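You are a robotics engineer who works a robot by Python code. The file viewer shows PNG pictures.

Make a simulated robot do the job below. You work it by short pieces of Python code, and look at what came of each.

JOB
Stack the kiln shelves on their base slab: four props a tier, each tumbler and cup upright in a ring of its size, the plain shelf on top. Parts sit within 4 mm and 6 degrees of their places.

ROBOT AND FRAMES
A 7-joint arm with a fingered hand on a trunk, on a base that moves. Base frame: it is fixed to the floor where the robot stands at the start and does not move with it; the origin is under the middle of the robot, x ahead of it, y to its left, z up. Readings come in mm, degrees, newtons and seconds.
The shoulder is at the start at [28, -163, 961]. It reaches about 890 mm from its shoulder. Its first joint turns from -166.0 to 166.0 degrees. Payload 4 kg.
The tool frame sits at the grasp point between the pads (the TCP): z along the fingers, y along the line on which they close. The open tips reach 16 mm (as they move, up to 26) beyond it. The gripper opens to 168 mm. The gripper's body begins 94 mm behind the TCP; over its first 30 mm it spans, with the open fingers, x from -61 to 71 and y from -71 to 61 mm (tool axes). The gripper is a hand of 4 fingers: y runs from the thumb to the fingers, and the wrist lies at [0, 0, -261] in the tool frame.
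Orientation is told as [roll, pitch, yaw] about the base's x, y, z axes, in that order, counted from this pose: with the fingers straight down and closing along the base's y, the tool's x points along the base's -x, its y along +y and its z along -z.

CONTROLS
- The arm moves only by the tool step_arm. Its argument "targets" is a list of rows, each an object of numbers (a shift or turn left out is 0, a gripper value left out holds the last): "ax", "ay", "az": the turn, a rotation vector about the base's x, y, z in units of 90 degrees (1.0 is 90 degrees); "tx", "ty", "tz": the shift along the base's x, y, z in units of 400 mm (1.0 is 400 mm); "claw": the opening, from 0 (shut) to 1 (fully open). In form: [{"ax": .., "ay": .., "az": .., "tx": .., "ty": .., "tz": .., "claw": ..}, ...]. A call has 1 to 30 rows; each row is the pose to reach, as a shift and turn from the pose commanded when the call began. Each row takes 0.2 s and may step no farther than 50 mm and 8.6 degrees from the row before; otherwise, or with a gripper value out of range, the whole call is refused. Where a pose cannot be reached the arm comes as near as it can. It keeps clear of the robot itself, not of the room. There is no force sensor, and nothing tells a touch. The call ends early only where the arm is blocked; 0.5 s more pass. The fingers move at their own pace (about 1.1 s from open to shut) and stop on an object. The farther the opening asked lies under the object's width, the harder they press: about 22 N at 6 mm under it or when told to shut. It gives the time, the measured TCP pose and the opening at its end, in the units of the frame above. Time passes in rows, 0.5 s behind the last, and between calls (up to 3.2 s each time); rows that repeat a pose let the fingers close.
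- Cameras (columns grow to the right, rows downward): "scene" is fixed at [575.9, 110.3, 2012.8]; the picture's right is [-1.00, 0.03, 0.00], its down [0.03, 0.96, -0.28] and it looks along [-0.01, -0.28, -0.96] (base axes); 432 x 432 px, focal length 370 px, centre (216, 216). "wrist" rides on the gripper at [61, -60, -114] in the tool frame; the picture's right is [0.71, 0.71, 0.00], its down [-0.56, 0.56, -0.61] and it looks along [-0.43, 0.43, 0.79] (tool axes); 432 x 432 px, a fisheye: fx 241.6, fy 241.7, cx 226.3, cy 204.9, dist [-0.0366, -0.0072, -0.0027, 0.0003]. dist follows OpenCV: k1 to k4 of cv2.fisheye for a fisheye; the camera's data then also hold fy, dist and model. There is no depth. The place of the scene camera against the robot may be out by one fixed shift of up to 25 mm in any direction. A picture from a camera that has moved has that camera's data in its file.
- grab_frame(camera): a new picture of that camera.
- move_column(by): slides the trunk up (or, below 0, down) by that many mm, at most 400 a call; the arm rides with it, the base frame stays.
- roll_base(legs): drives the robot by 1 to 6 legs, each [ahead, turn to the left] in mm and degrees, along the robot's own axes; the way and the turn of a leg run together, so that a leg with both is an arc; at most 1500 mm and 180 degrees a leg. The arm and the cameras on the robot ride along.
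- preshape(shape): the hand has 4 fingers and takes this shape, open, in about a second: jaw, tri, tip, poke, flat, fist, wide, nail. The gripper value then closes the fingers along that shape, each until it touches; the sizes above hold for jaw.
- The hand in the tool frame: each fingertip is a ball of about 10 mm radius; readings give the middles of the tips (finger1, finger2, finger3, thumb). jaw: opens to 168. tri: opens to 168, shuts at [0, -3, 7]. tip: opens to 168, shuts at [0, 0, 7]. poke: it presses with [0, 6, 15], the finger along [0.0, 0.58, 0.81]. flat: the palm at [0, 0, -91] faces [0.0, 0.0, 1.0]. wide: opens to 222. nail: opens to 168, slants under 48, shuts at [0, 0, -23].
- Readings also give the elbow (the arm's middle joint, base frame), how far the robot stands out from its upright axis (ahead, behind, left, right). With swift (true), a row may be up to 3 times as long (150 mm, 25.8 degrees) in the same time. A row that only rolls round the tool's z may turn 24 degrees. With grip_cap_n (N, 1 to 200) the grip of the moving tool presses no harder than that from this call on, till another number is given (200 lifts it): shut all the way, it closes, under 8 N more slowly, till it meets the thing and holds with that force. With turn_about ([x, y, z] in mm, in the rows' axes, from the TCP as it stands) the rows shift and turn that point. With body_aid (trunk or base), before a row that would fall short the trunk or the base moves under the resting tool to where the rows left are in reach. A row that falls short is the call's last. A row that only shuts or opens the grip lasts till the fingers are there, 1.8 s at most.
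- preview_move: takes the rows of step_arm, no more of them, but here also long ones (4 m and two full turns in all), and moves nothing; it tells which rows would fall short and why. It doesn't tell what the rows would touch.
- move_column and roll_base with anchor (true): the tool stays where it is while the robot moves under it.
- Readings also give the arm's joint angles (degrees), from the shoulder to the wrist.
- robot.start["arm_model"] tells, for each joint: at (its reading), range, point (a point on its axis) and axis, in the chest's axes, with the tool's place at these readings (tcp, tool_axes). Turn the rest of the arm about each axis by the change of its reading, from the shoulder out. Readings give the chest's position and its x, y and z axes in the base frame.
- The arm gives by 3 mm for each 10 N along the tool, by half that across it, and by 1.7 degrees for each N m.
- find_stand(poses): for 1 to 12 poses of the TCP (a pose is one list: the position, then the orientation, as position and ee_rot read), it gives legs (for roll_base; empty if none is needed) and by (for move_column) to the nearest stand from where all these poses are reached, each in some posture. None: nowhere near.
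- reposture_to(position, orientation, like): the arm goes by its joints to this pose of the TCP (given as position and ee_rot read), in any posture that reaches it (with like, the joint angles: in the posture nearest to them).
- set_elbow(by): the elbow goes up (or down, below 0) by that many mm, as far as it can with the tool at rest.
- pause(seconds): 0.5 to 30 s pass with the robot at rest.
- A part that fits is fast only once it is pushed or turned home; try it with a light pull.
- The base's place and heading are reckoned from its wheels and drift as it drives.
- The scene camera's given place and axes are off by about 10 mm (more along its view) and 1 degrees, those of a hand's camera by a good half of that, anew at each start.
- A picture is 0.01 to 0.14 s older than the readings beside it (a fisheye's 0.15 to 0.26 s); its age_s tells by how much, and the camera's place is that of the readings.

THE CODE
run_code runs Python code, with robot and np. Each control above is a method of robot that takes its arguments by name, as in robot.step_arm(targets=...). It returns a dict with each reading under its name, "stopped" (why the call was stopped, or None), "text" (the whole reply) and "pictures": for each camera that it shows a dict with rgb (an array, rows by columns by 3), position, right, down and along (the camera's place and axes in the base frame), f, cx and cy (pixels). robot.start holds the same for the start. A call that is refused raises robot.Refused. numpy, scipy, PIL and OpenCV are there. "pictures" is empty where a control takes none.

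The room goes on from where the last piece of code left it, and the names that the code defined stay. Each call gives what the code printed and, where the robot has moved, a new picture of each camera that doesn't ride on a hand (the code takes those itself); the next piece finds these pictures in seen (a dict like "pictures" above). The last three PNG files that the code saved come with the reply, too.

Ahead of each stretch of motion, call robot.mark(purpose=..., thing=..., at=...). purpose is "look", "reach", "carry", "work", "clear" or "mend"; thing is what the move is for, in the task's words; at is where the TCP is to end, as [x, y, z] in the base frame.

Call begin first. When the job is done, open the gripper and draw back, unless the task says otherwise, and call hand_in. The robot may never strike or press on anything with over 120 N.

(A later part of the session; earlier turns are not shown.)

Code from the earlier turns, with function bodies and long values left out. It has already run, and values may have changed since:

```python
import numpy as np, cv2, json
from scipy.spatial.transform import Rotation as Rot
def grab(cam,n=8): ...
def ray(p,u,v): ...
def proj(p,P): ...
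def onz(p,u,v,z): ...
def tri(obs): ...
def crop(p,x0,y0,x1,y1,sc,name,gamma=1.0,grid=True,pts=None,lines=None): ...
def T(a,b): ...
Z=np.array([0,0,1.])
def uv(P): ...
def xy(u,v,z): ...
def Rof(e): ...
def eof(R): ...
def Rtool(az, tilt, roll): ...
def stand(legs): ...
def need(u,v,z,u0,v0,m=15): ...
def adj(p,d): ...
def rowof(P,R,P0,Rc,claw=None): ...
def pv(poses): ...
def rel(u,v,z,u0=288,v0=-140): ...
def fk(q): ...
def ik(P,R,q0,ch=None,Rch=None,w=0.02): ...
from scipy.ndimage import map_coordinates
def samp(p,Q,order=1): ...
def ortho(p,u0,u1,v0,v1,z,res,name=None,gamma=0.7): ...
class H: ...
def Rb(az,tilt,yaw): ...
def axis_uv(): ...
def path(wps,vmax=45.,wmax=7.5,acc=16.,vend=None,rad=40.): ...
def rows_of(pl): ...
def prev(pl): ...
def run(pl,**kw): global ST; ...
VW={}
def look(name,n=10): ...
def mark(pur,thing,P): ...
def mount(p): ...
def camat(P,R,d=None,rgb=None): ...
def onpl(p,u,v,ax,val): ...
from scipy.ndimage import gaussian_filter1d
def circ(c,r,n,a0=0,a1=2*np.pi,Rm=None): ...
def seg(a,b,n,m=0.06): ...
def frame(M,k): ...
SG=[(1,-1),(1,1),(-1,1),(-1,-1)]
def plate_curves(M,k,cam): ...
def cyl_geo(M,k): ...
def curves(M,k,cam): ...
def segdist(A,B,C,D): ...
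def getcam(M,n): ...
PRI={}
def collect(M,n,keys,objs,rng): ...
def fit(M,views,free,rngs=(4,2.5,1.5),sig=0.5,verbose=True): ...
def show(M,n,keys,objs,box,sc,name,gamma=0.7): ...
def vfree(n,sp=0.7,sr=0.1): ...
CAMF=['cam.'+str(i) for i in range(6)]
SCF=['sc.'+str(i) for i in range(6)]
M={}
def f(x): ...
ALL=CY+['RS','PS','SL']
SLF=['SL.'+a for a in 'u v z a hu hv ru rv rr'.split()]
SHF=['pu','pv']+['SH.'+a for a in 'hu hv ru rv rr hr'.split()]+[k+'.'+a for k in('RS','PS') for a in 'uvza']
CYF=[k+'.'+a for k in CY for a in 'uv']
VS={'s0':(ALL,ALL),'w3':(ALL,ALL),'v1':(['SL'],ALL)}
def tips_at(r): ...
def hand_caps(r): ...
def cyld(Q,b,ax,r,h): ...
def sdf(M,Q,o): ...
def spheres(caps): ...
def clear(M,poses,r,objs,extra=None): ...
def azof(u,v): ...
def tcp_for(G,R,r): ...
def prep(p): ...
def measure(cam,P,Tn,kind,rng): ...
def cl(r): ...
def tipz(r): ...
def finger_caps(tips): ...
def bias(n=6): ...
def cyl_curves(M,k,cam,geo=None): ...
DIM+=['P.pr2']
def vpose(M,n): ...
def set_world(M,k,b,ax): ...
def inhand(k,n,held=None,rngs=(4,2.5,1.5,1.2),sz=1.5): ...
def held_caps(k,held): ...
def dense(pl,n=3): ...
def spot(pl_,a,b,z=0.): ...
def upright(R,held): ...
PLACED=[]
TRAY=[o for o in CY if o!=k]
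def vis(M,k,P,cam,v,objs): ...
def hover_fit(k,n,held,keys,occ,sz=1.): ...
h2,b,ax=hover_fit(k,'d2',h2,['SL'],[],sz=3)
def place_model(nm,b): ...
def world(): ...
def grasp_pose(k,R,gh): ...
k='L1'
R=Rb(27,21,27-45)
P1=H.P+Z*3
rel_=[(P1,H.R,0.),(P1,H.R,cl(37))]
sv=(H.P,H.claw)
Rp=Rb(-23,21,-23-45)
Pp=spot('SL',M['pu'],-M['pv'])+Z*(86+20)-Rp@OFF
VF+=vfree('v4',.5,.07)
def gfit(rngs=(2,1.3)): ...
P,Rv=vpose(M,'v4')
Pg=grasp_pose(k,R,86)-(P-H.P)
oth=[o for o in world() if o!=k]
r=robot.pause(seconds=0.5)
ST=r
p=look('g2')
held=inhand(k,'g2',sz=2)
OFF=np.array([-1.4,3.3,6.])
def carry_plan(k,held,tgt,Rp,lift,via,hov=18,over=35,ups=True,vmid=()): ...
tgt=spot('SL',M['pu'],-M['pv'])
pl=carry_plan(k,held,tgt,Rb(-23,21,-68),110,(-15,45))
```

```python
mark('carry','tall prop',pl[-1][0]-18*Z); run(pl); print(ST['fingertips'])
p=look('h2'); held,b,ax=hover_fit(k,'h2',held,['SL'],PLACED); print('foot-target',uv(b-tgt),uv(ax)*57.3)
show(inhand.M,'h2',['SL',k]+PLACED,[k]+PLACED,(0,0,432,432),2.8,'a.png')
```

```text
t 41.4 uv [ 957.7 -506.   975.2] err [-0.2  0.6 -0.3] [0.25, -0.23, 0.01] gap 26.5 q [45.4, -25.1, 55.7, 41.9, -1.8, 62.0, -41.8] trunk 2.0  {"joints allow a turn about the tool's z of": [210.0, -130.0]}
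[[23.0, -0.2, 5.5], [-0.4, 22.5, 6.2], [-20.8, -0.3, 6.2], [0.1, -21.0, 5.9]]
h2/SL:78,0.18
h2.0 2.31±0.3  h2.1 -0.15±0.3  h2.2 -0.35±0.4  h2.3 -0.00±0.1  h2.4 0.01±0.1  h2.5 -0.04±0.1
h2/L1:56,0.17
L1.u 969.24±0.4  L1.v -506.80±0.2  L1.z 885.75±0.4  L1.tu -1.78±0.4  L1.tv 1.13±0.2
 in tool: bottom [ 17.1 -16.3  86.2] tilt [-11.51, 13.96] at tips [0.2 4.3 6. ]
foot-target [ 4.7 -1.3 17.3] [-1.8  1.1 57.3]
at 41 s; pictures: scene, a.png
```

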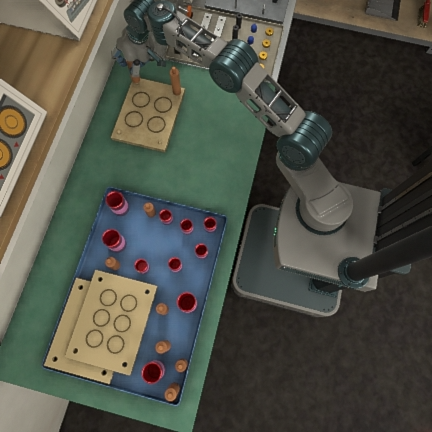

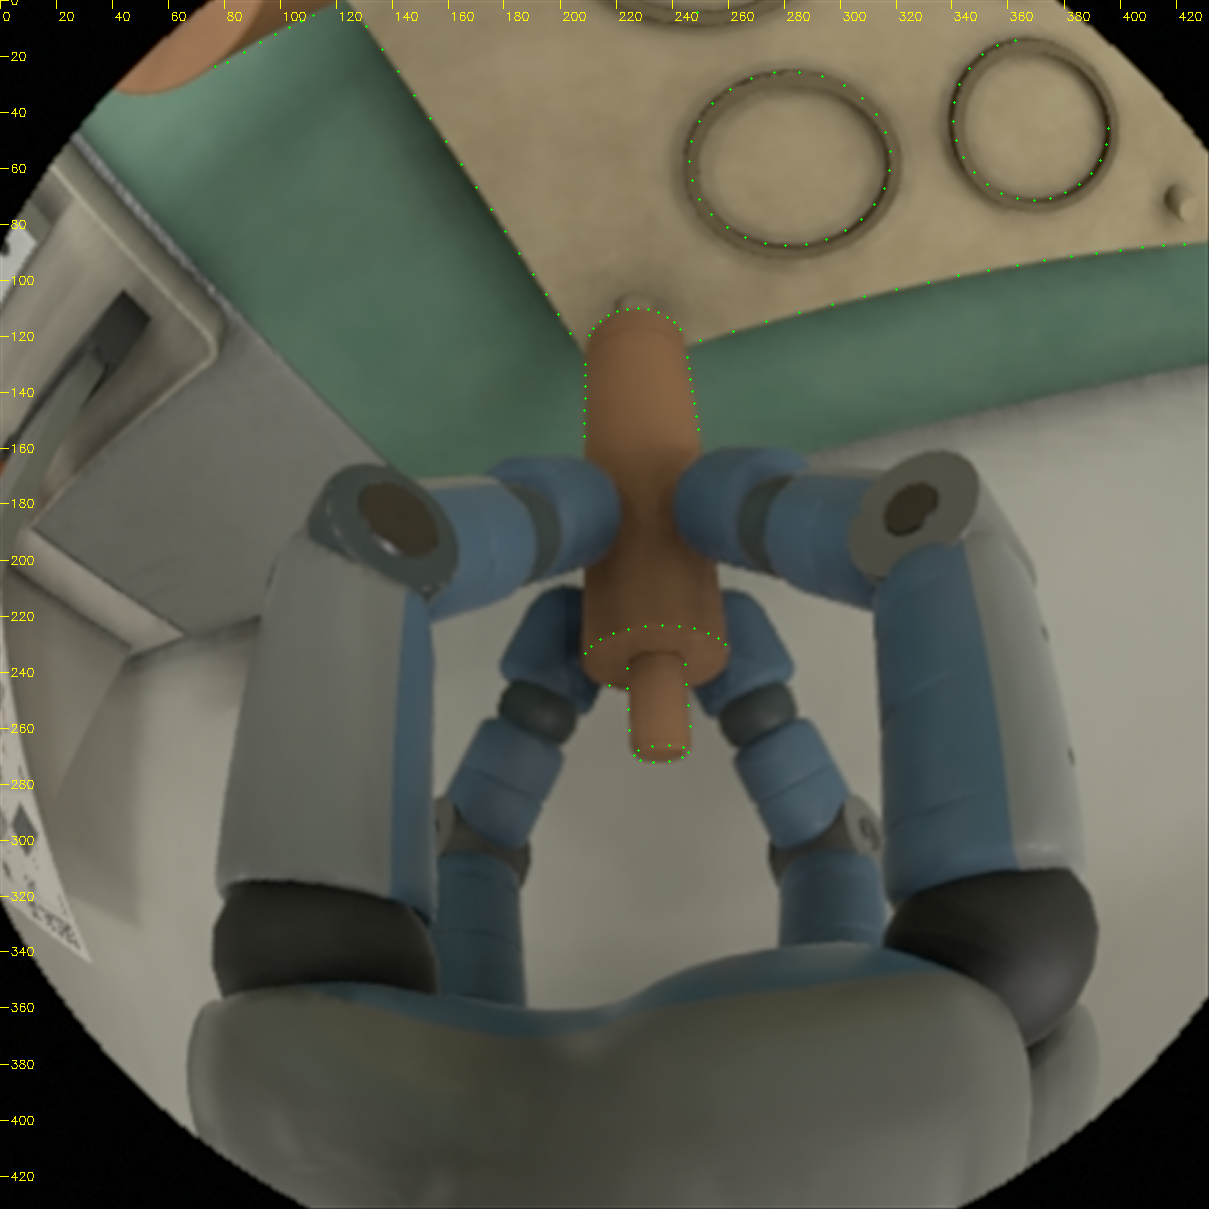

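```python
_measure=measure
def measure(cam,P,Tn,kind,rng):
    if kind!='r': return _measure(cam,P,Tn,kind,rng)
    q=proj(cam,P); t=proj(cam,P+0.5*Tn)-q; t/=np.linalg.norm(t,axis=1)[:,None]+1e-9; n=np.c_[-t[:,1],t[:,0]]
    N=np.cross(Tn,Z); w=abs(((proj(cam,P+1.6*N)-proj(cam,P-1.6*N))*n).sum(1))+abs(((proj(cam,P+1.5*Z)-q)*n).sum(1))
    if np.median(w)<2.2: return _measure(cam,P,Tn,kind,rng)
    o=np.arange(-rng-8,rng+8.01,0.25); G=q[:,None,None]+n[:,None,None]*o[None,:,None,None]+t[:,None,None]*np.array([-.7,0,.7])[None,None,:,None]
    I=np.stack([map_coordinates(cam['spl'][c],[G[...,1],G[...,0]],order=3,prefilter=False,mode='nearest') for c in range(3)],-1).mean((2,3))
    D=gaussian_filter1d(I,2,axis=1,order=1)*4; off=np.zeros(len(P)); st=np.zeros(len(P)); cs=np.arange(-rng,rng+.01,.25)
    for j in range(len(P)):
        ww=max(w[j],2.6); c=cs[np.argmin([np.mean(np.interp(c+np.linspace(-.5,.5,9)*ww,o,I[j]))-0.5*(np.interp(c-ww*.5-1.5,o,I[j])+np.interp(c+ww*.5+1.5,o,I[j])) for c in cs])]
        e=[];s_=[]
        for sg in(-1,1):
            m=abs(o-(c+sg*ww/2))<1.6; g=np.maximum(sg*D[j][m],0)**3; e.append((g*o[m]).sum()/max(g.sum(),1e-9)); s_.append(g.max()**(1/3))
        off[j]=np.mean(e); st[j]=min(s_)
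    return q+n*off[:,None],n,st>3,st
def plate_curves(M,k,cam):
    c,Rm=frame(M,k); out=[]; t='SL' if k=='SL' else 'SH'
    L=lambda a,b,z=0: c+Rm@[a,b,z]
    cs=[L(a*M[t+'.hu'],b*M[t+'.hv']) for a,b in SG]
    for i in range(4): out.append(seg(cs[i],cs[(i+1)%4],24)+('e',0.6))
    if k=='SL':
        for a,b in SG: out.append(circ(L(a*M['SL.ru'],b*M['SL.rv'],M['SL.rz']),M['SL.rr'],28,Rm=Rm)+('r',.8))
    else:
        if k=='RS':
            for a in(-1,1):
                for b in(-1,0,1): out.append(circ(L(a*M['SH.ru'],b*M['SH.rv'],M['SH.rz']),M['SH.rr'],24,Rm=Rm)+('r',.8))
        for a,b in SG: out.append(circ(L(a*M['pu'],b*M['pv']),M['SH.hr'],10,Rm=Rm)+('e',0.7))
    return out
M['SL.rz']=M['SH.rz']=1.; SLF+=['SL.rz']; SHF+=['SH.rz']; PRI['SL.rz']=PRI['SH.rz']=(1.,1.)
for n in('d1','h2'): VS[n]=(['SL'],['LNR'] if n=='h2' else []); VF+=vfree(n,.5,.07)
gfit((2,1.3,1.3)); print([(d,round(M[d],2)) for d in SLF+SHF])
print([(n,np.round([M[n+'.%d'%i] for i in range(6)],2).tolist()) for n in VS if n!='s0'])
tgt=spot('SL',M['pu'],-M['pv'])
held,b,ax=hover_fit(k,'h2',held,['SL'],PLACED); print('foot-target',uv(b-tgt),uv(ax)*57.3)
p=look('h2b'); held,b,ax=hover_fit(k,'h2b',held,['SL'],PLACED); print('foot-target',uv(b-tgt),uv(ax)*57.3)
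cam=getcam(M,'h2b'); crop(p,190,10,432,150,5.2,'a.png',0.9,pts=np.concatenate([proj(cam,c[0]) for c in curves(M,'SL',cam)]+[proj(cam,circ(tgt,6,16)[0]),proj(cam,circ(spot('SL',M['pu'],M['pv']),6,16)[0])]))
```

```text
cam [2.05, -3.88, 2.75, 0.15, -0.13, 0.68] [np.float64(0.6), np.float64(0.6), np.float64(1.2)] [('SL.u', 893.8), ('SL.v', -402.5), ('SL.z', 866.0), ('SL.a', -1.2), ('floor', 852.9), ('RS.z', 890.1), ('PS.z', 877.6), ('L.h', 104.6), ('S.h', 59.0)]
[('SL.u', 893.82), ('SL.v', -402.49), ('SL.z', 866.0), ('SL.a', -1.22), ('SL.hu', 95.67), ('SL.hv', 126.01), ('SL.ru', 40.21), ('SL.rv', 40.29), ('SL.rr', 29.47), ('SL.rz', 2.35), ('pu', 72.44), ('pv', 102.39), ('SH.hu', 95.87), ('SH.hv', 125.75), ('SH.ru', 31.16), ('SH.rv', 58.28), ('SH.rr', 22.3), ('SH.hr', 6.58), ('RS.u', 796.53), ('RS.v', 291.06), ('RS.z', 890.11), ('RS.a', -1.19), ('PS.u', 848.86), ('PS.v', 326.32), ('PS.z', 877.6), ('PS.a', -1.09), ('SH.rz', 1.58)]
[('w3', [0.26, 0.32, 0.2, -0.03, -0.01, 0.14]), ('v1', [-0.66, -0.01, 0.16, -0.03, 0.03, 0.05]), ('v2', [0.67, -0.5, 0.69, 0.13, 0.04, -0.36]), ('v3', [-0.15, -0.36, 0.27, 0.0, -0.01, 0.11]), ('h1', [0.01, 0.03, -0.88, -0.04, 0.04, -0.03]), ('g1', [-0.59, 0.33, -0.05, -0.01, 0.0, 0.08]), ('v4', [0.28, 0.34, -0.45, -0.03, 0.02, 0.07]), ('d1', [-0.15, -0.63, -0.03, -0.02, 0.0, -0.03]), ('h2', [0.35, 0.47, 0.14, 0.03, -0.03, -0.02])]
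h2/SL:89,0.14
h2.0 0.32±0.3  h2.1 0.62±0.3  h2.2 0.35±0.4  h2.3 0.01±0.1  h2.4 -0.02±0.1  h2.5 -0.03±0.1
h2/L1:57,0.13
L1.u 966.68±0.4  L1.v -507.58±0.2  L1.z 886.01±0.4  L1.tu -2.10±0.4  L1.tv 1.22±0.2
 in tool: bottom [ 16.5 -17.2  86.6] tilt [-11.3, 13.73] at tips [-0.3  3.1  6. ]
foot-target [ 2.6 -1.2 20. ] [-2.1  1.2 57.2]
h2b/SL:90,0.15
h2b.0 0.35±0.3  h2b.1 0.63±0.3  h2b.2 0.33±0.4  h2b.3 0.01±0.1  h2b.4 -0.02±0.1  h2b.5 -0.03±0.1
h2b/L1:57,0.12
L1.u 966.74±0.4  L1.v -507.59±0.2  L1.z 885.88±0.4  L1.tu -2.01±0.4  L1.tv 1.19±0.2
 in tool: bottom [ 16.5 -17.2  86.7] tilt [-11.36, 13.8] at tips [-0.4  3.2  6. ]
foot-target [ 2.7 -1.2 19.9] [-2.   1.2 57.3]
at 41 s; pictures: a.png
```

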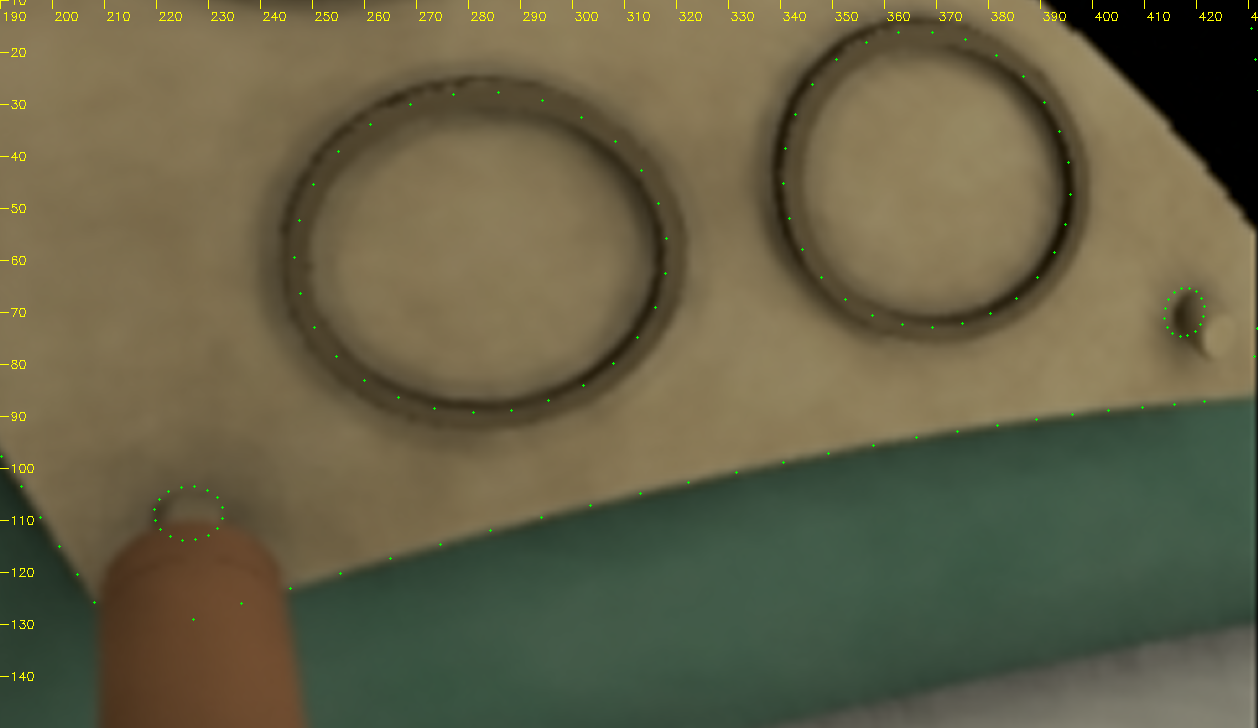

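```python
hh,b,ax=hover_fit('L2','d2',VW['d2']['held'][1],['SL'],[],sz=3); print('foot-target',uv(b-spot('SL',-M['pu'],-M['pv'])))
for n,kk in(('g1','L2'),('g2','L1')):
    fit(M,{n:([o for o in VS['v2'][0] if o not in('L1','L2','SL')],[o for o in ALL if o!=kk])},vfree(n,.7,.1),verbose=False); inhand(kk,n,VW[n]['held'][1] if 'held' in VW[n] else None,sz=3); print('floor',M['floor'])
```

```text
d2/SL:105,0.11
d2.0 0.11±0.3  d2.1 -0.93±0.3  d2.2 -0.09±0.5  d2.3 -0.03±0.1  d2.4 0.01±0.1  d2.5 -0.04±0.1
d2/L2:53,0.20
L2.u 819.05±0.3  L2.v -504.27±0.2  L2.z 868.12±0.7  L2.tu 0.19±0.2  L2.tv -0.05±0.1
 in tool: bottom [-0.   0.1 94.5] tilt [-0.26, 0.35] at tips [-0.4  0.7  6. ]
foot-target [-0.2 -1.   2.1]
g1/L2:55,0.16
L2.u 580.26±0.2  L2.v 131.98±0.3  L2.z 853.03±0.7  L2.tu -0.31±0.2  L2.tv -0.64±0.2
 in tool: bottom [-1.   0.9 94.7] tilt [0.8, -0.38] at tips [0.3 0.3 6. ]
floor 852.8967498347918
g2/L1:57,0.11
L1.u 791.78±0.3  L1.v 20.82±0.2  L1.z 852.93±0.4  L1.tu -0.83±0.3  L1.tv 0.74±0.2
 in tool: bottom [ 18.8 -18.3  86.7] tilt [-13.41, 14.89] at tips [-1.3  4.1  6. ]
floor 852.8967498347918
at 41 s; pictures: none, as the robot has not moved
```

```python
OFF=np.array([-1.6,2.2,6.]); SEAT=2.0
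def lower_plan(n,held,tgt,first=10,press=0.7,frac=1.):
    P,Rv=vpose(M,n); Rn=upright(Rv,held); dR=Rot.from_rotvec(frac*Rot.from_matrix(Rn@Rv.T).as_rotvec()).as_matrix(); Rn=dR@Rv
    Pn=tgt-Rn@held[0]; Pc,Rc=VW[n]['cmd']; Pd=Pc+(Pn-P); Rd=dR@Rc
    pl=path([(Pd+Z*first,Rd,None,5),(Pd-Z*press,Rd,None,4)],acc=8,rad=1.5); return pl
tgt=spot('SL',M['pu'],-M['pv'],SEAT)
pl=lower_plan('h2b',held,tgt); print(len(pl),prev(pl))
run(pl); print(ST['fingertips'])
p=look('d3'); h2,b,ax=hover_fit(k,'d3',held,['SL'],PLACED,sz=3); print('foot-target',uv(b-tgt),uv(ax)*57.3)
show(inhand.M,'d3',['SL',k],[k],(150,20,370,280),4.8,'a.png')
```

```text
6 every row is in reach
t 43.1 uv [ 958.1 -506.3  959.4] err [-0.3  1.   2.2] [0.04, -0.16, -0.04] gap 26.5 q [42.7, -21.3, 59.1, 38.2, -3.3, 64.4, -41.4] trunk 2.0  {"joints allow a turn about the tool's z of": [210.0, -130.0]}
[[23.0, -0.2, 5.5], [-0.4, 22.5, 6.2], [-20.8, -0.3, 6.2], [0.1, -21.0, 5.9]]
d3/SL:95,0.22
d3.0 0.38±0.3  d3.1 -1.33±0.3  d3.2 0.38±0.4  d3.3 -0.02±0.1  d3.4 -0.02±0.1  d3.5 -0.03±0.1
d3/L1:55,0.16
L1.u 963.60±0.3  L1.v -506.59±0.2  L1.z 869.90±0.5  L1.tu 0.32±0.4  L1.tv -0.29±0.2
 in tool: bottom [ 17.3 -17.5  86.4] tilt [-12.01, 13.97] at tips [-0.4  3.2  6. ]
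foot-target [-0.5 -0.2  1.9] [ 0.3 -0.3 57.3]
at 43 s; pictures: scene, a.png
```

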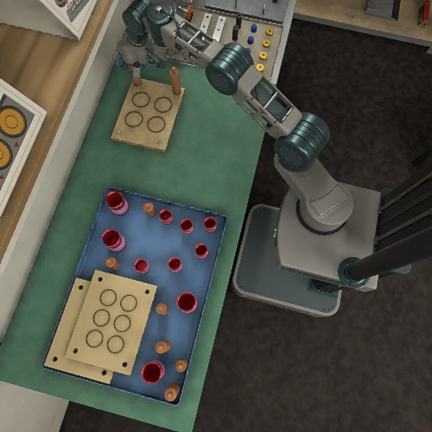

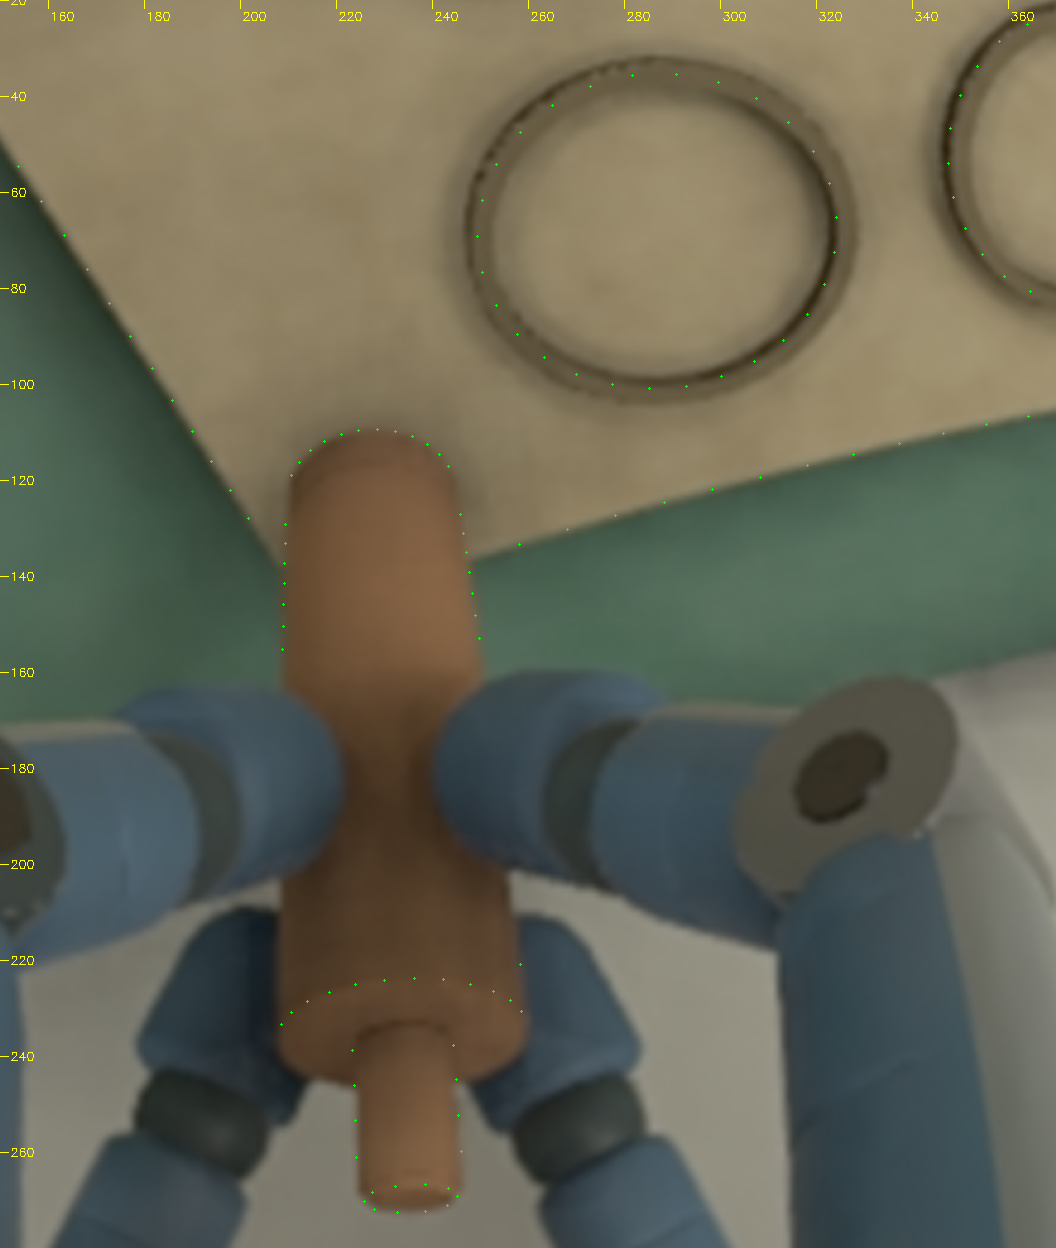

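```python
run([(H.P-Z*2.5,H.R,0.)]); print(ST['fingertips'])
p=look('d4'); h2,b,ax=hover_fit(k,'d4',h2,['SL'],PLACED,sz=3); print('foot-target',uv(b-tgt),uv(ax)*57.3)
```

```text
t 43.8 uv [ 958.3 -506.5  959.3] err [-0.1  0.8  4.6] [0.05, -0.26, 0.08] gap 26.5 q [42.7, -21.3, 59.2, 38.2, -3.3, 64.2, -41.4] trunk 2.0  {"joints allow a turn about the tool's z of": [210.0, -130.0]}
[[23.0, -0.2, 5.5], [-0.4, 22.5, 6.2], [-20.8, -0.3, 6.2], [0.1, -21.0, 5.9]]
d4/SL:91,0.22
d4.0 -0.05±0.3  d4.1 0.12±0.3  d4.2 -0.52±0.4  d4.3 -0.01±0.1  d4.4 -0.03±0.1  d4.5 -0.05±0.1
d4/L1:55,0.16
L1.u 963.96±0.3  L1.v -506.58±0.2  L1.z 869.58±0.5  L1.tu -0.03±0.4  L1.tv -0.05±0.2
 in tool: bottom [ 16.9 -17.3  86.2] tilt [-11.71, 13.83] at tips [-0.3  3.1  6. ]
foot-target [-0.1 -0.2  1.6] [-0.  -0.  57.3]
at 44 s; pictures: scene
```

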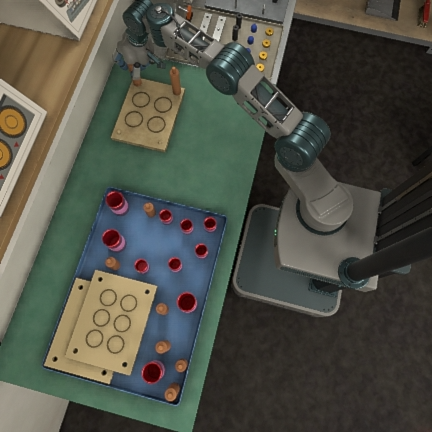

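```python
SEAT=2.6
place_model('LFR',[*b[:2],M['SL.z']+SEAT])
CNT=[0]
def nv(pre): CNT[0]+=1; return '%s_%d'%(pre,CNT[0])
THING={'L':'tall prop','S':'short prop','T':'tumbler','C':'cup'}
BIAS=np.array([.3,.3,.5])
def fetch_plan(k,R,gh,ropen,rrel,unload,lift,over=95,via=(-10,-30),mids=(),prevk='L'):
    Pg=grasp_pose(k,R,gh)-BIAS; P1=H.P+Z*unload
    rel_=([(P1,H.R,H.claw)] if unload>1.5 else [])+[(P1 if unload>1.5 else H.P,H.R,cl(rrel))]; P1=rel_[-1][0]
    sv=(H.P,H.claw); H.P,H.claw=P1,cl(rrel)
    pl=path([(P1+Z*lift,H.R,None,30)]+list(mids)+[(Pg+Z*over+xy(*via,0),R,cl(ropen)),(Pg+Z*min(45,over-25),R,None,30),(Pg,R,None,18)],rad=30)
    dn=dense(pl); n=len(dn)//2
    print(len(pl),'leave',clear(M,dn[:n],None,world()),'others',clear(M,dn[n:],None,[o for o in world() if o!=k]),'self',clear(M,dn[n:],None,[k])); H.P,H.claw=sv
    print(prev(rel_+pl)); return dict(rel=rel_,pl=pl,k=k,lift=P1+Z*lift,prevk=prevk)
def fetch(fp,cap=15):
    k=fp['k']; mark('clear',THING.get(fp['prevk'][0],'kiln shelf') if fp['prevk'] not in('RS','PS') else 'kiln shelf',fp['lift']); run(fp['rel'])
    pl=fp['pl']; mark('reach',THING[k[0]],pl[-1][0]); run(pl+[pl[-1],(pl[-1][0],pl[-1][1],0.),(pl[-1][0],pl[-1][1],0.)],grip_cap_n=cap); print(ST['fingertips'])
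    n=nv('g'); p=look(n); prep(p); oth=[o for o in world() if o!=k]
    fit(M,{n:(oth,world())},vfree(n,.7,.1),verbose=2); held=inhand(k,n,sz=1.5); p['held']=(k,held); print('was',round(M[k+'.u'],1),round(M[k+'.v'],1))
    TRAY.remove(k); show(inhand.M,n,world()+[k],world()+[k],(0,0,432,360),2.6,'a.png'); return n,held
k='L4'; az=azof(M[k+'.u'],M[k+'.v']); print(az)
for y in(-55,-45,-35): fp=fetch_plan(k,Rb(68,9,68+y),86,35,36,3.5,62,over=100,via=(5,-35))
Rp=Rb(-8,9,-53); Pp=spot('SL',M['pu'],M['pv'],SEAT)+Z*(86+18)-Rp@OFF
print(prev([(fp['pl'][-3][0],fp['pl'][-1][1],.3),(Pp+Z*35+xy(-15,45,0),Rp,.3),(Pp,Rp,.3),(Pp-Z*20,Rp,.3)]))
```

```text
62.452651575275866
31 leave (4.3, 'LFR') others (10.9, 'T4') self (5.8, 'L4')
every row is in reach
31 leave (4.3, 'LFR') others (10.4, 'T4') self (5.9, 'L4')
every row is in reach
31 leave (4.3, 'LFR') others (3.7, 'T4') self (6.1, 'L4')
every row is in reach
every row is in reach
at 44 s; pictures: scene
```

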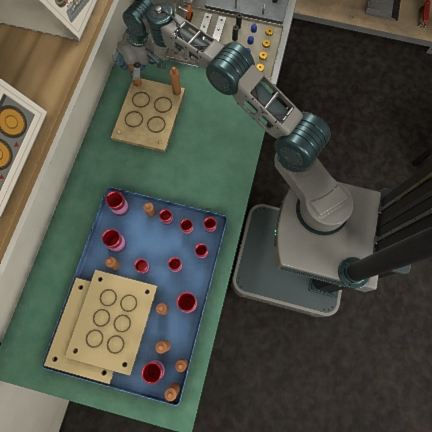

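```python
path.__defaults__=(48.5,8.3,16.,None,40.)
def fetch(fp,cap=15):
    k=fp['k']; mark('clear',THING[fp['prevk'][0]] if fp['prevk'] not in('RS','PS') else 'kiln shelf',fp['lift']); run(fp['rel'])
    pl=fp['pl']; mark('reach',THING[k[0]],pl[-1][0]); run(pl); run([(pl[-1][0],pl[-1][1],0.)]*2,grip_cap_n=cap); print(ST['fingertips'])
    n=nv('g'); p=look(n); prep(p); oth=[o for o in world() if o!=k]
    fit(M,{n:(oth,world())},vfree(n,.7,.1),verbose=2); held=inhand(k,n,sz=1.5); p['held']=(k,held); print('was',round(M[k+'.u'],1),round(M[k+'.v'],1))
    TRAY.remove(k); show(inhand.M,n,world()+[k],world()+[k],(0,0,432,360),2.6,'a.png'); return n,held
fp=fetch_plan(k,Rb(68,9,68-50),86,35,36,3.5,62,over=95,via=(5,-35))
assert len(fp['pl'])<=30
n,held=fetch(fp)
tgt=spot('SL',M['pu'],M['pv'],SEAT)
pl=carry_plan(k,held,tgt,Rb(-8,9,-58),135,(-20,45),over=60)
```

```text
29 leave (4.3, 'LFR') others (13.8, 'T4') self (5.9, 'L4')
every row is in reach
t 45.1 uv [ 958.2 -506.6  958.6] err [-0.2  0.7  0.4] [0.14, -0.15, -0.04] gap 53.8 q [42.7, -21.3, 59.1, 38.4, -3.2, 64.2, -41.4] trunk 2.0  {"joints allow a turn about the tool's z of": [210.0, -130.0]}
t 51.4 uv [579.5 426.6 943.4] err [ 2.1  2.4 -0.5] [0.18, 0.18, -0.23] gap 50.9 q [-14.6, -63.0, 56.7, 44.4, 3.3, 69.9, -34.9] trunk 2.0  {"joints allow a turn about the tool's z of": [280.0, -130.0]}
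t 52.9 uv [579.3 426.8 943.4] err [ 1.9  2.6 -0.5] [0.17, 0.28, -0.23] gap 24.6 q [-14.7, -62.9, 56.7, 44.3, 3.2, 70.0, -34.9] trunk 2.0  {"joints allow a turn about the tool's z of": [280.0, -130.0]}
[[23.0, 0.2, 6.9], [0.0, 21.5, 7.6], [-21.7, 0.1, 5.0], [0.2, -21.6, 6.4]]
g_1/T4:22,0.30 g_1/L3:88,0.18 g_1/S4:71,0.24 g_1/RS:69,0.12 g_1/PS:16,0.12
g_1.0 -0.88±0.1  g_1.1 1.00±0.1  g_1.2 0.41±0.2  g_1.3 0.03±0.1  g_1.4 0.00±0.0  g_1.5 0.04±0.0
g_1/L4:58,0.23
L4.u 578.82±0.2  L4.v 428.15±0.3  L4.z 852.85±0.5  L4.tu -0.27±0.1  L4.tv 1.45±0.3
 in tool: bottom [ 7.5 -9.9 90. ] tilt [-5.72, 8.52] at tips [-1.   2.8  6. ]
was 578.8 428.0
25 every row is in reach clear (3.3, 'L3')
at 53 s; pictures: scene, a.png
```

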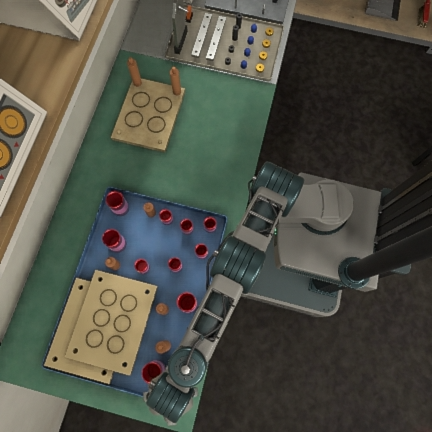

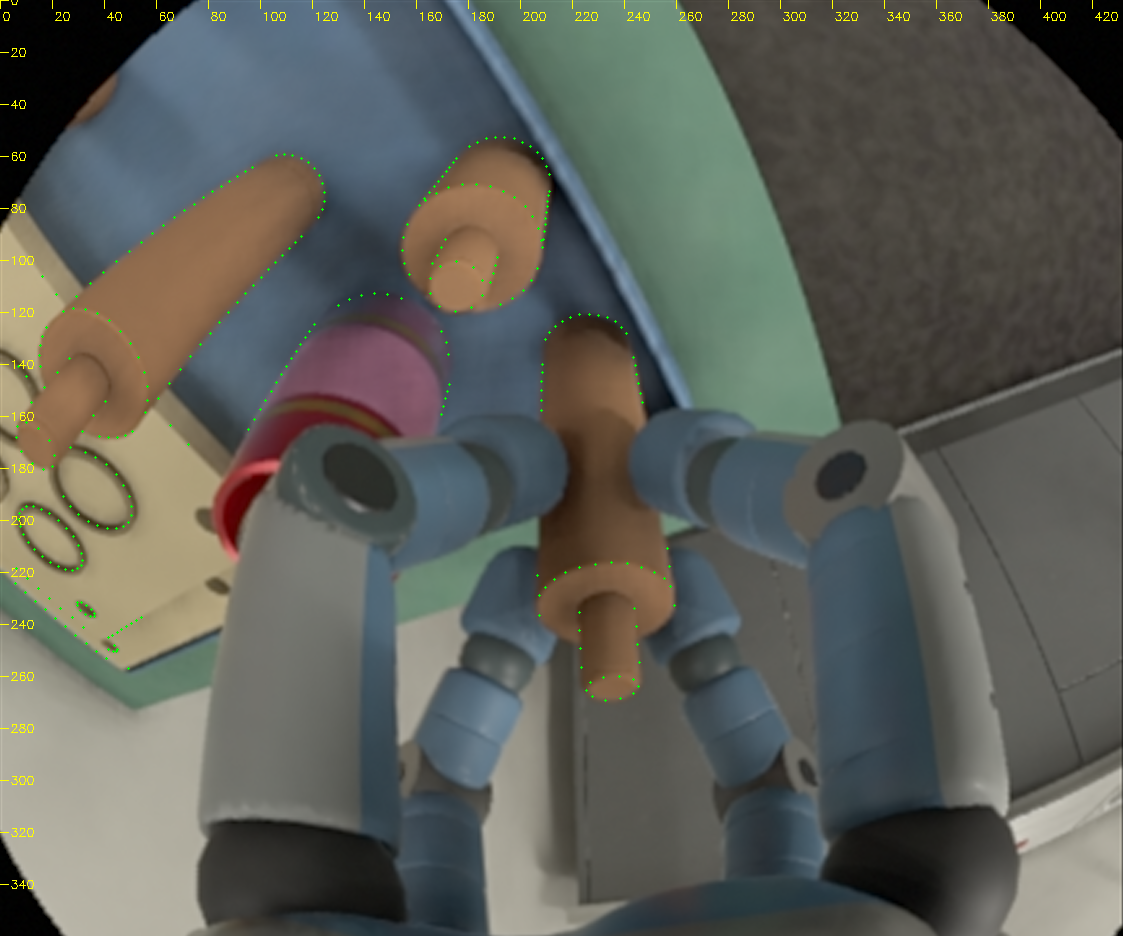

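```python
VS[n]=([o for o in TRAY]+['RS','PS'],TRAY+['RS','PS']); VF+=vfree(n,.5,.07)
pl=carry_plan(k,held,tgt,Rb(-8,9,-58),140,(-20,45),over=50,vmid=[(xy(610,200,H.P[2]+150),Rb(45,9,-5),None)])
def carry(k,held,pl,tgt,keys,hov=18):
    mark('carry',THING[k[0]],pl[-1][0]-hov*Z); run(pl); print(ST['fingertips'])
    n=nv('h'); p=look(n); held,b,ax=hover_fit(k,n,held,keys,PLACED); print('foot-target',uv(b-tgt),uv(ax)*57.3)
    show(inhand.M,n,keys+[k]+PLACED,[k]+PLACED,(0,0,432,360),2.6,'a.png'); return n,held
assert clear(M,dense(pl)[2:],22,world(),held_caps(k,held))[0]>10
n,held=carry(k,held,pl,tgt,['SL'])
```

```text
25 every row is in reach clear (19.0, 'T4')
t 58.4 uv [ 965.1 -301.9  976.9] err [0.8 0.8 0. ] [0.1, 0.12, 0.01] gap 24.8 q [34.0, -30.7, 51.5, 46.7, -1.7, 71.6, -35.1] trunk 2.0  {"joints allow a turn about the tool's z of": [210.0, -130.0]}
[[21.6, -0.5, 7.2], [-0.1, 22.1, 6.1], [-21.2, 0.0, 6.3], [-0.2, -21.4, 5.9]]
h_2/SL:143,0.11
h_2.0 0.56±0.3  h_2.1 0.22±0.2  h_2.2 -0.34±0.3  h_2.3 0.01±0.1  h_2.4 -0.03±0.1  h_2.5 -0.03±0.1
h_2/L4:56,0.47
L4.u 970.30±0.5  L4.v -300.65±0.3  L4.z 885.76±0.5  L4.tu 0.16±0.3  L4.tv -0.18±0.2
 in tool: bottom [  8.1 -10.3  89.5] tilt [-5.84, 8.51] at tips [-0.6  2.4  6. ]
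foot-target [ 1.9  1.  17.2] [ 0.2 -0.2 57.3]
at 58 s; pictures: scene, a.png
```

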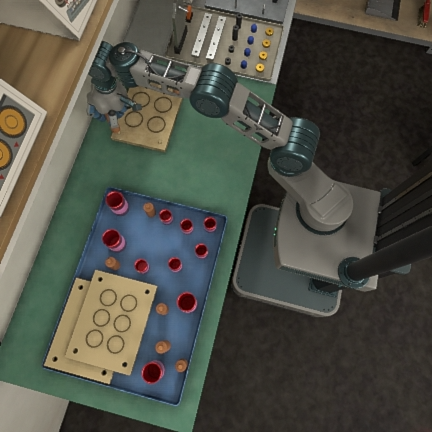

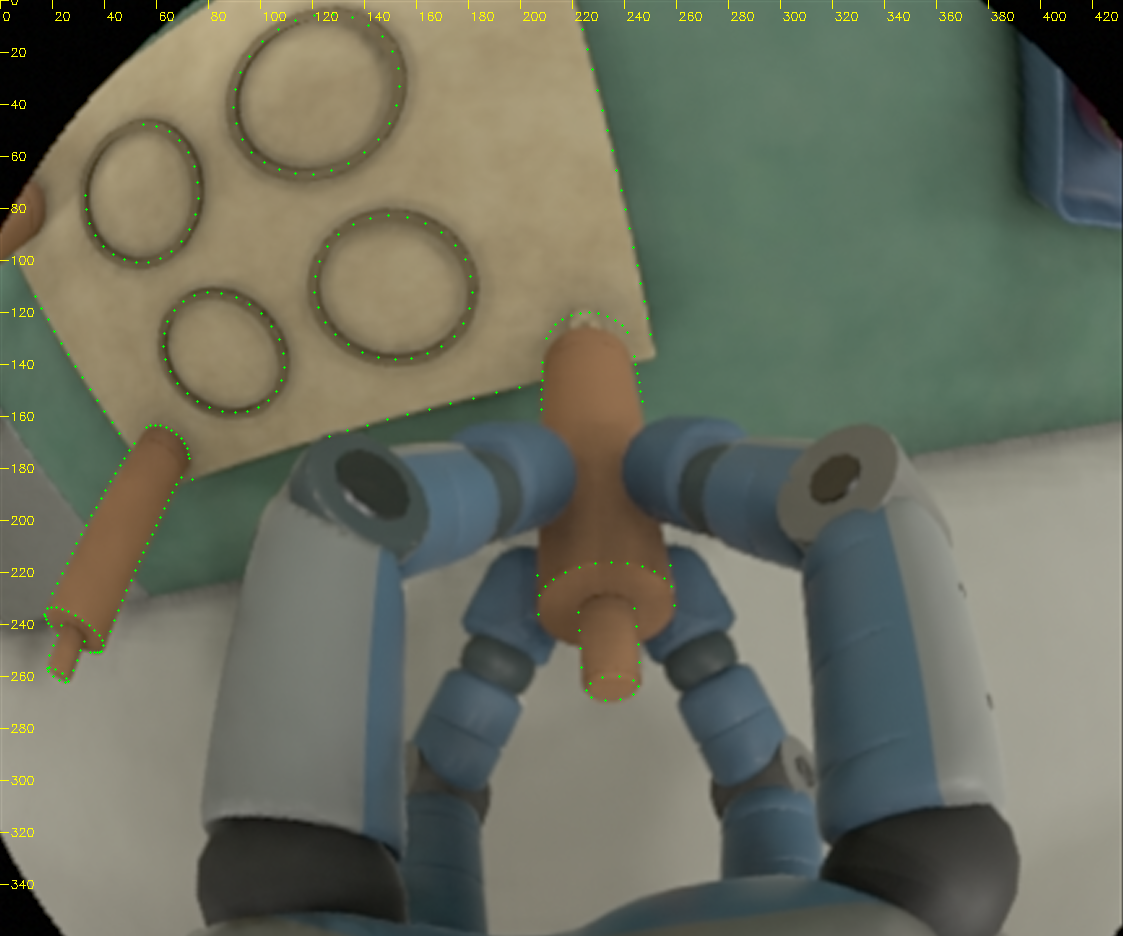

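```python
def score(M2,k,n):
    o=collect(M2,n,[k],[],1.2)
    if not o: return 0
    _,ok,q,nn,w=o[0]; cam=getcam(M2,n); P=np.concatenate([c[0] for c in curves(M2,k,cam)])[ok]
    return float((w*np.exp(-(((proj(cam,P)-q)*nn).sum(1)/0.6)**2)).sum())
def inhand(k,n,held=None,rngs=(3,2,1.3),sz=1.5,multi=True):
    prep(VW[n]); P,R=vpose(M,n)
    b0,a0=(P+R@held[0],R@held[1]) if held is not None else cyl_geo(M,k)[:2]
    old=dict(PRI); fr=[k+'.'+a for a in('u','v','z','tu','tv')]; best=None
    g=P+R@OFF; side=R@np.array([.707,.707,0]); fw=np.cross(side,Z)
    for w_,sh_ in ([(0*side,0*side),(3*side,0*side),(-3*side,0*side),(6*side,0*side),(-6*side,0*side),(3*fw,0*side),(-3*fw,0*side),(0*side,2.5*fw),(0*side,-2.5*fw)] if multi else [(0*side,0*side)]):
        M2=dict(M); dR=Rot.from_rotvec(np.radians(w_)).as_matrix(); set_world(M2,k,g+dR@(b0-g)+sh_,dR@a0)
        for f_,s_ in zip(fr,(5,5,sz,3,3)): PRI[f_]=(M2[f_] if f_[-2:]!='.z' else b0[2],s_)
        fit(M2,{n:([k],[])},fr,rngs=rngs,verbose=False); sc_=score(M2,k,n)
        if best is None or sc_>best[0]: best=(sc_,M2)
    PRI.clear(); PRI.update(old); M2=best[1]; cam=getcam(M2,n); cv=curves(M2,k,cam); tot=np.concatenate([np.full(len(c[0]),c[3]) for c in cv])[vis(M2,k,np.concatenate([c[0] for c in cv]),cam,VW[n],[])].sum()
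    b,ax,_,h=cyl_geo(M2,k); inhand.M=M2; inhand.q=best[0]/tot
    hb,ha=R.T@(b-P),R.T@ax; print(' %s q=%.2f world'%(k,inhand.q),uv(b),uv(ax)[:2]*57.3,'| tool: foot',hb,'tilt',np.degrees(ha[:2]),'at tips',(hb+ha*(6-hb[2])/ha[2])[:2])
    return hb,ha
def hover_fit(k,n,held,keys,occ,sz=1.):
    VW[n]['held']=(k,held); prep(VW[n]); fit(M,{n:(keys,occ)},vfree(n,1.5,.12),rngs=(4,2.5,1.3),verbose=2)
    held=inhand(k,n,held,sz=sz); VW[n]['held']=(k,held); P,R=vpose(M,n)
    return held,P+R@held[0],R@held[1]
held,b,ax=hover_fit(k,n,held,['SL'],PLACED); print('foot-target',uv(b-tgt),uv(ax)*57.3)
cam=getcam(M,n); crop(VW[n],170,90,290,280,6,'a.png',0.9,pts=np.concatenate([proj(cam,c[0]) for c in curves(inhand.M,k,cam)]+[proj(cam,circ(tgt,6,16)[0])]))
```

```text
h_2/SL:143,0.11
h_2.0 0.56±0.3  h_2.1 0.22±0.2  h_2.2 -0.34±0.3  h_2.3 0.01±0.1  h_2.4 -0.03±0.1  h_2.5 -0.03±0.1
 L4 q=0.74 world [ 975.6 -302.1  886.2] [-2.6  0.6] | tool: foot [ 4.  -6.6 90. ] tilt [-3.7  6.6] at tips [-1.5  3.2]
foot-target [ 7.2 -0.5 17.6] [-2.6  0.6 57.2]
at 58 s; pictures: a.png
```

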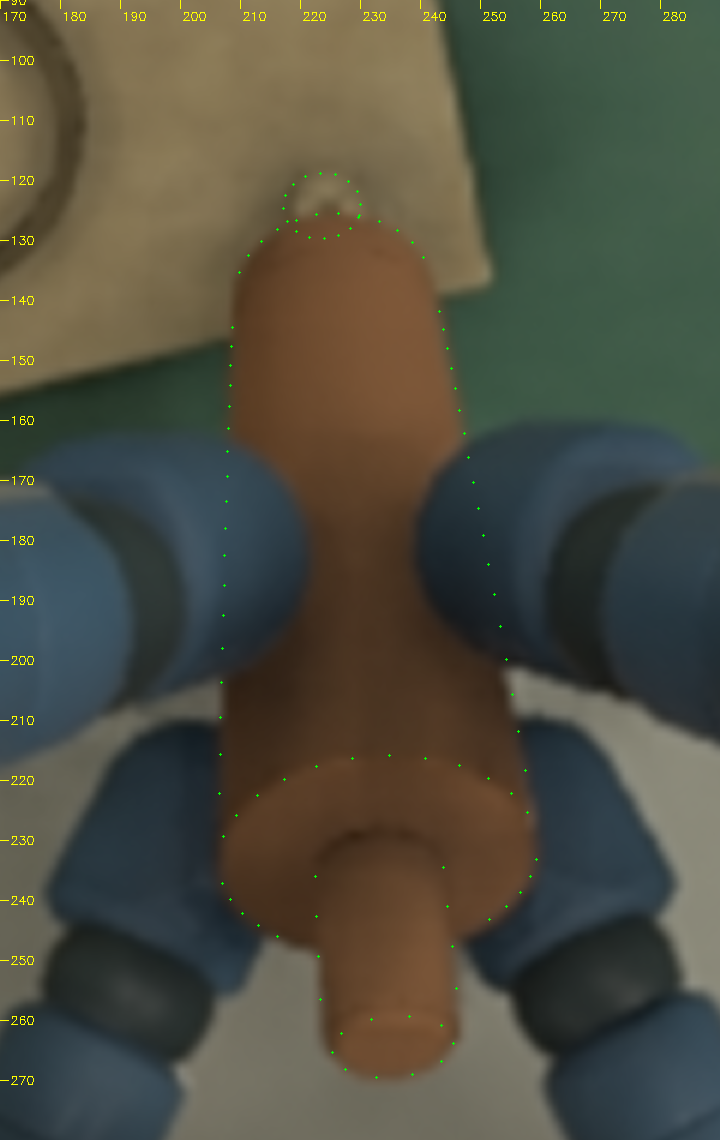

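```python
def lower(k,n,held,tgt,keys,first=10,press=2.,frac=1.):
    pl=lower_plan(n,held,tgt,first,press,frac); t=prev(pl); print(len(pl),t); assert 'every' in t
    run(pl); print(ST['fingertips'])
    n2=nv('d'); p=look(n2); h2,b,ax=hover_fit(k,n2,held,keys,PLACED,sz=3); print('foot-target',uv(b-tgt),uv(ax)*57.3)
    show(inhand.M,n2,keys+[k]+PLACED,[k]+PLACED,(60,10,400,300),3.4,'a.png'); return n2,h2,b
n2,h2,b=lower(k,n,held,tgt,['SL'])
```

```text
7 every row is in reach
t 60.3 uv [ 962.5 -303.   959.1] err [1.3 0.1 1.5] [0.17, -0.09, -0.03] gap 24.8 q [32.7, -28.3, 54.1, 45.4, -3.7, 72.9, -34.0] trunk 2.0  {"joints allow a turn about the tool's z of": [210.0, -180.0]}
[[21.6, -0.5, 7.2], [-0.1, 22.1, 6.1], [-21.2, 0.0, 6.3], [-0.4, -20.8, 6.9]]
d_3/SL:129,0.14
d_3.0 0.80±0.2  d_3.1 -0.49±0.2  d_3.2 -1.35±0.3  d_3.3 -0.01±0.1  d_3.4 -0.01±0.1  d_3.5 -0.06±0.1
 L4 q=0.77 world [ 967.9 -301.9  867.7] [ 0.  -0.2] | tool: foot [ 4.4 -6.8 89.7] tilt [-3.9  6.7] at tips [-1.4  3. ]
foot-target [-0.5 -0.2 -0.9] [ 0.  -0.2 57.3]
at 60 s; pictures: scene, a.png
```

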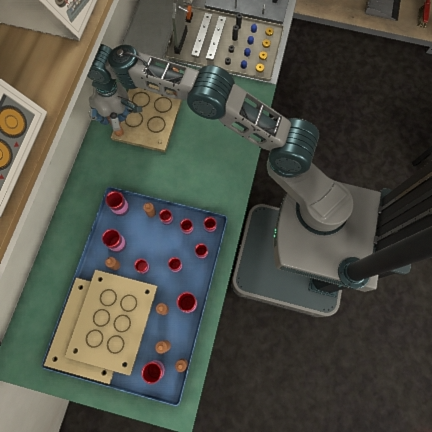

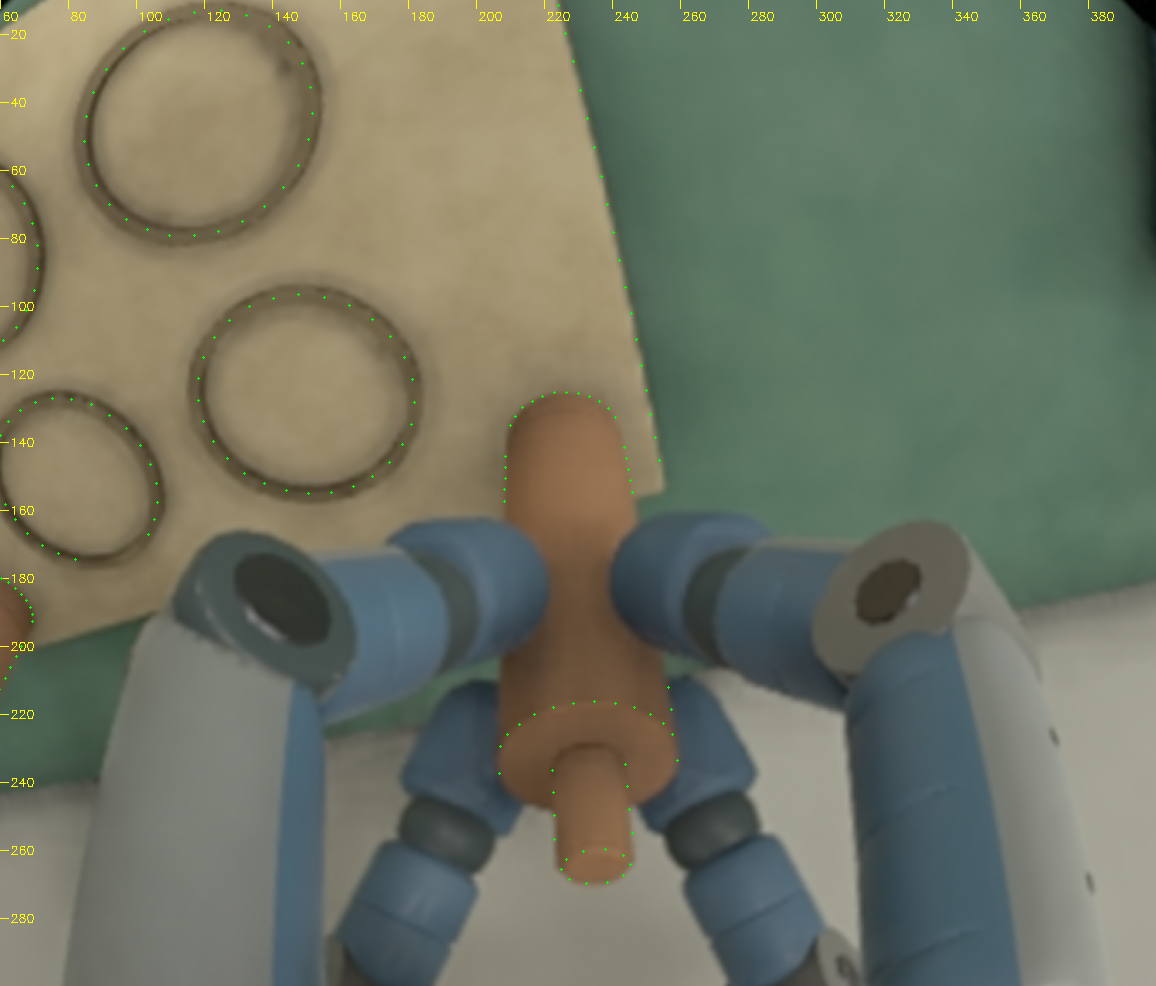

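```python
place_model('LFL',[*b[:2],M['SL.z']+SEAT])
k='L3'
def best_yaw(k,az,tilt,gh,ropen,ys):
    out=[]
    for y in ys:
        R=Rb(az,tilt,y); Pg=grasp_pose(k,R,gh); out.append((y,clear(M,[(Pg+Z*h,R) for h in(0,15,30,45)],ropen,[o for o in world() if o!=k])))
    print(k,out); return max(out,key=lambda o:o[1][0])[0]
y=best_yaw(k,0,0,86,35,range(15,50,5))
fp=fetch_plan(k,Rb(0,0,y),86,35,36,1,62,over=95,via=(5,-35))
assert len(fp['pl'])<=30
n,held=fetch(fp)
tgt=spot('SL',-M['pu'],M['pv'],SEAT)
pl=carry_plan(k,held,tgt,Rb(0,0,-45),110,(-20,45),over=50)
```

```text
L3 [(15, (0.8, 'T4')), (20, (3.2, 'T4')), (25, (5.8, 'T4')), (30, (8.7, 'T4')), (35, (11.6, 'T4')), (40, (12.3, 'T4')), (45, (9.3, 'T4'))]
23 leave (3.7, 'LFL') others (12.5, 'T4') self (6.4, 'L3')
every row is in reach
t 61.4 uv [ 963.3 -302.2  959.1] err [2.1 0.9 1.5] [0.17, -0.09, -0.03] gap 51.4 q [32.7, -28.4, 54.1, 45.5, -3.7, 72.7, -34.0] trunk 2.0  {"joints allow a turn about the tool's z of": [210.0, -180.0]}
t 66.5 uv [633.7 321.1 943.7] err [ 0.8  0.1 -0.7] [-0.13, 0.05, -0.2] gap 50.1 q [-4.9, -64.1, 51.0, 53.1, 0.2, 75.9, -62.6] trunk 2.0  {"joints allow a turn about the tool's z of": [240.0, -110.0]}
t 68.2 uv [632.9 322.  943.1] err [ 0.   0.9 -1.3] [-0.04, 0.09, -0.2] gap 25.9 q [-4.8, -64.2, 51.0, 53.2, 0.1, 75.7, -62.5] trunk 2.0  {"joints allow a turn about the tool's z of": [240.0, -110.0]}
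[[22.7, -0.6, 6.2], [-0.2, 21.3, 7.7], [-19.7, -0.6, 6.2], [0.0, -22.1, 6.3]]
g_4/T3:33,0.60 g_4/T4:13,0.37 g_4/S3:70,0.24 g_4/RS:141,0.14 g_4/PS:21,0.07
g_4.0 1.10±0.1  g_4.1 0.16±0.1  g_4.2 0.07±0.2  g_4.3 0.03±0.1  g_4.4 -0.02±0.1  g_4.5 0.07±0.0
 L3 q=0.78 world [633.1 324.2 852.7] [-0.2  0.1] | tool: foot [ 0.2  2.  91.5] tilt [0.1 0.2] at tips [0.3 2.4]
was 632.9 324.1
20 every row is in reach clear (19.2, 'T4')
at 68 s; pictures: scene, a.png
```

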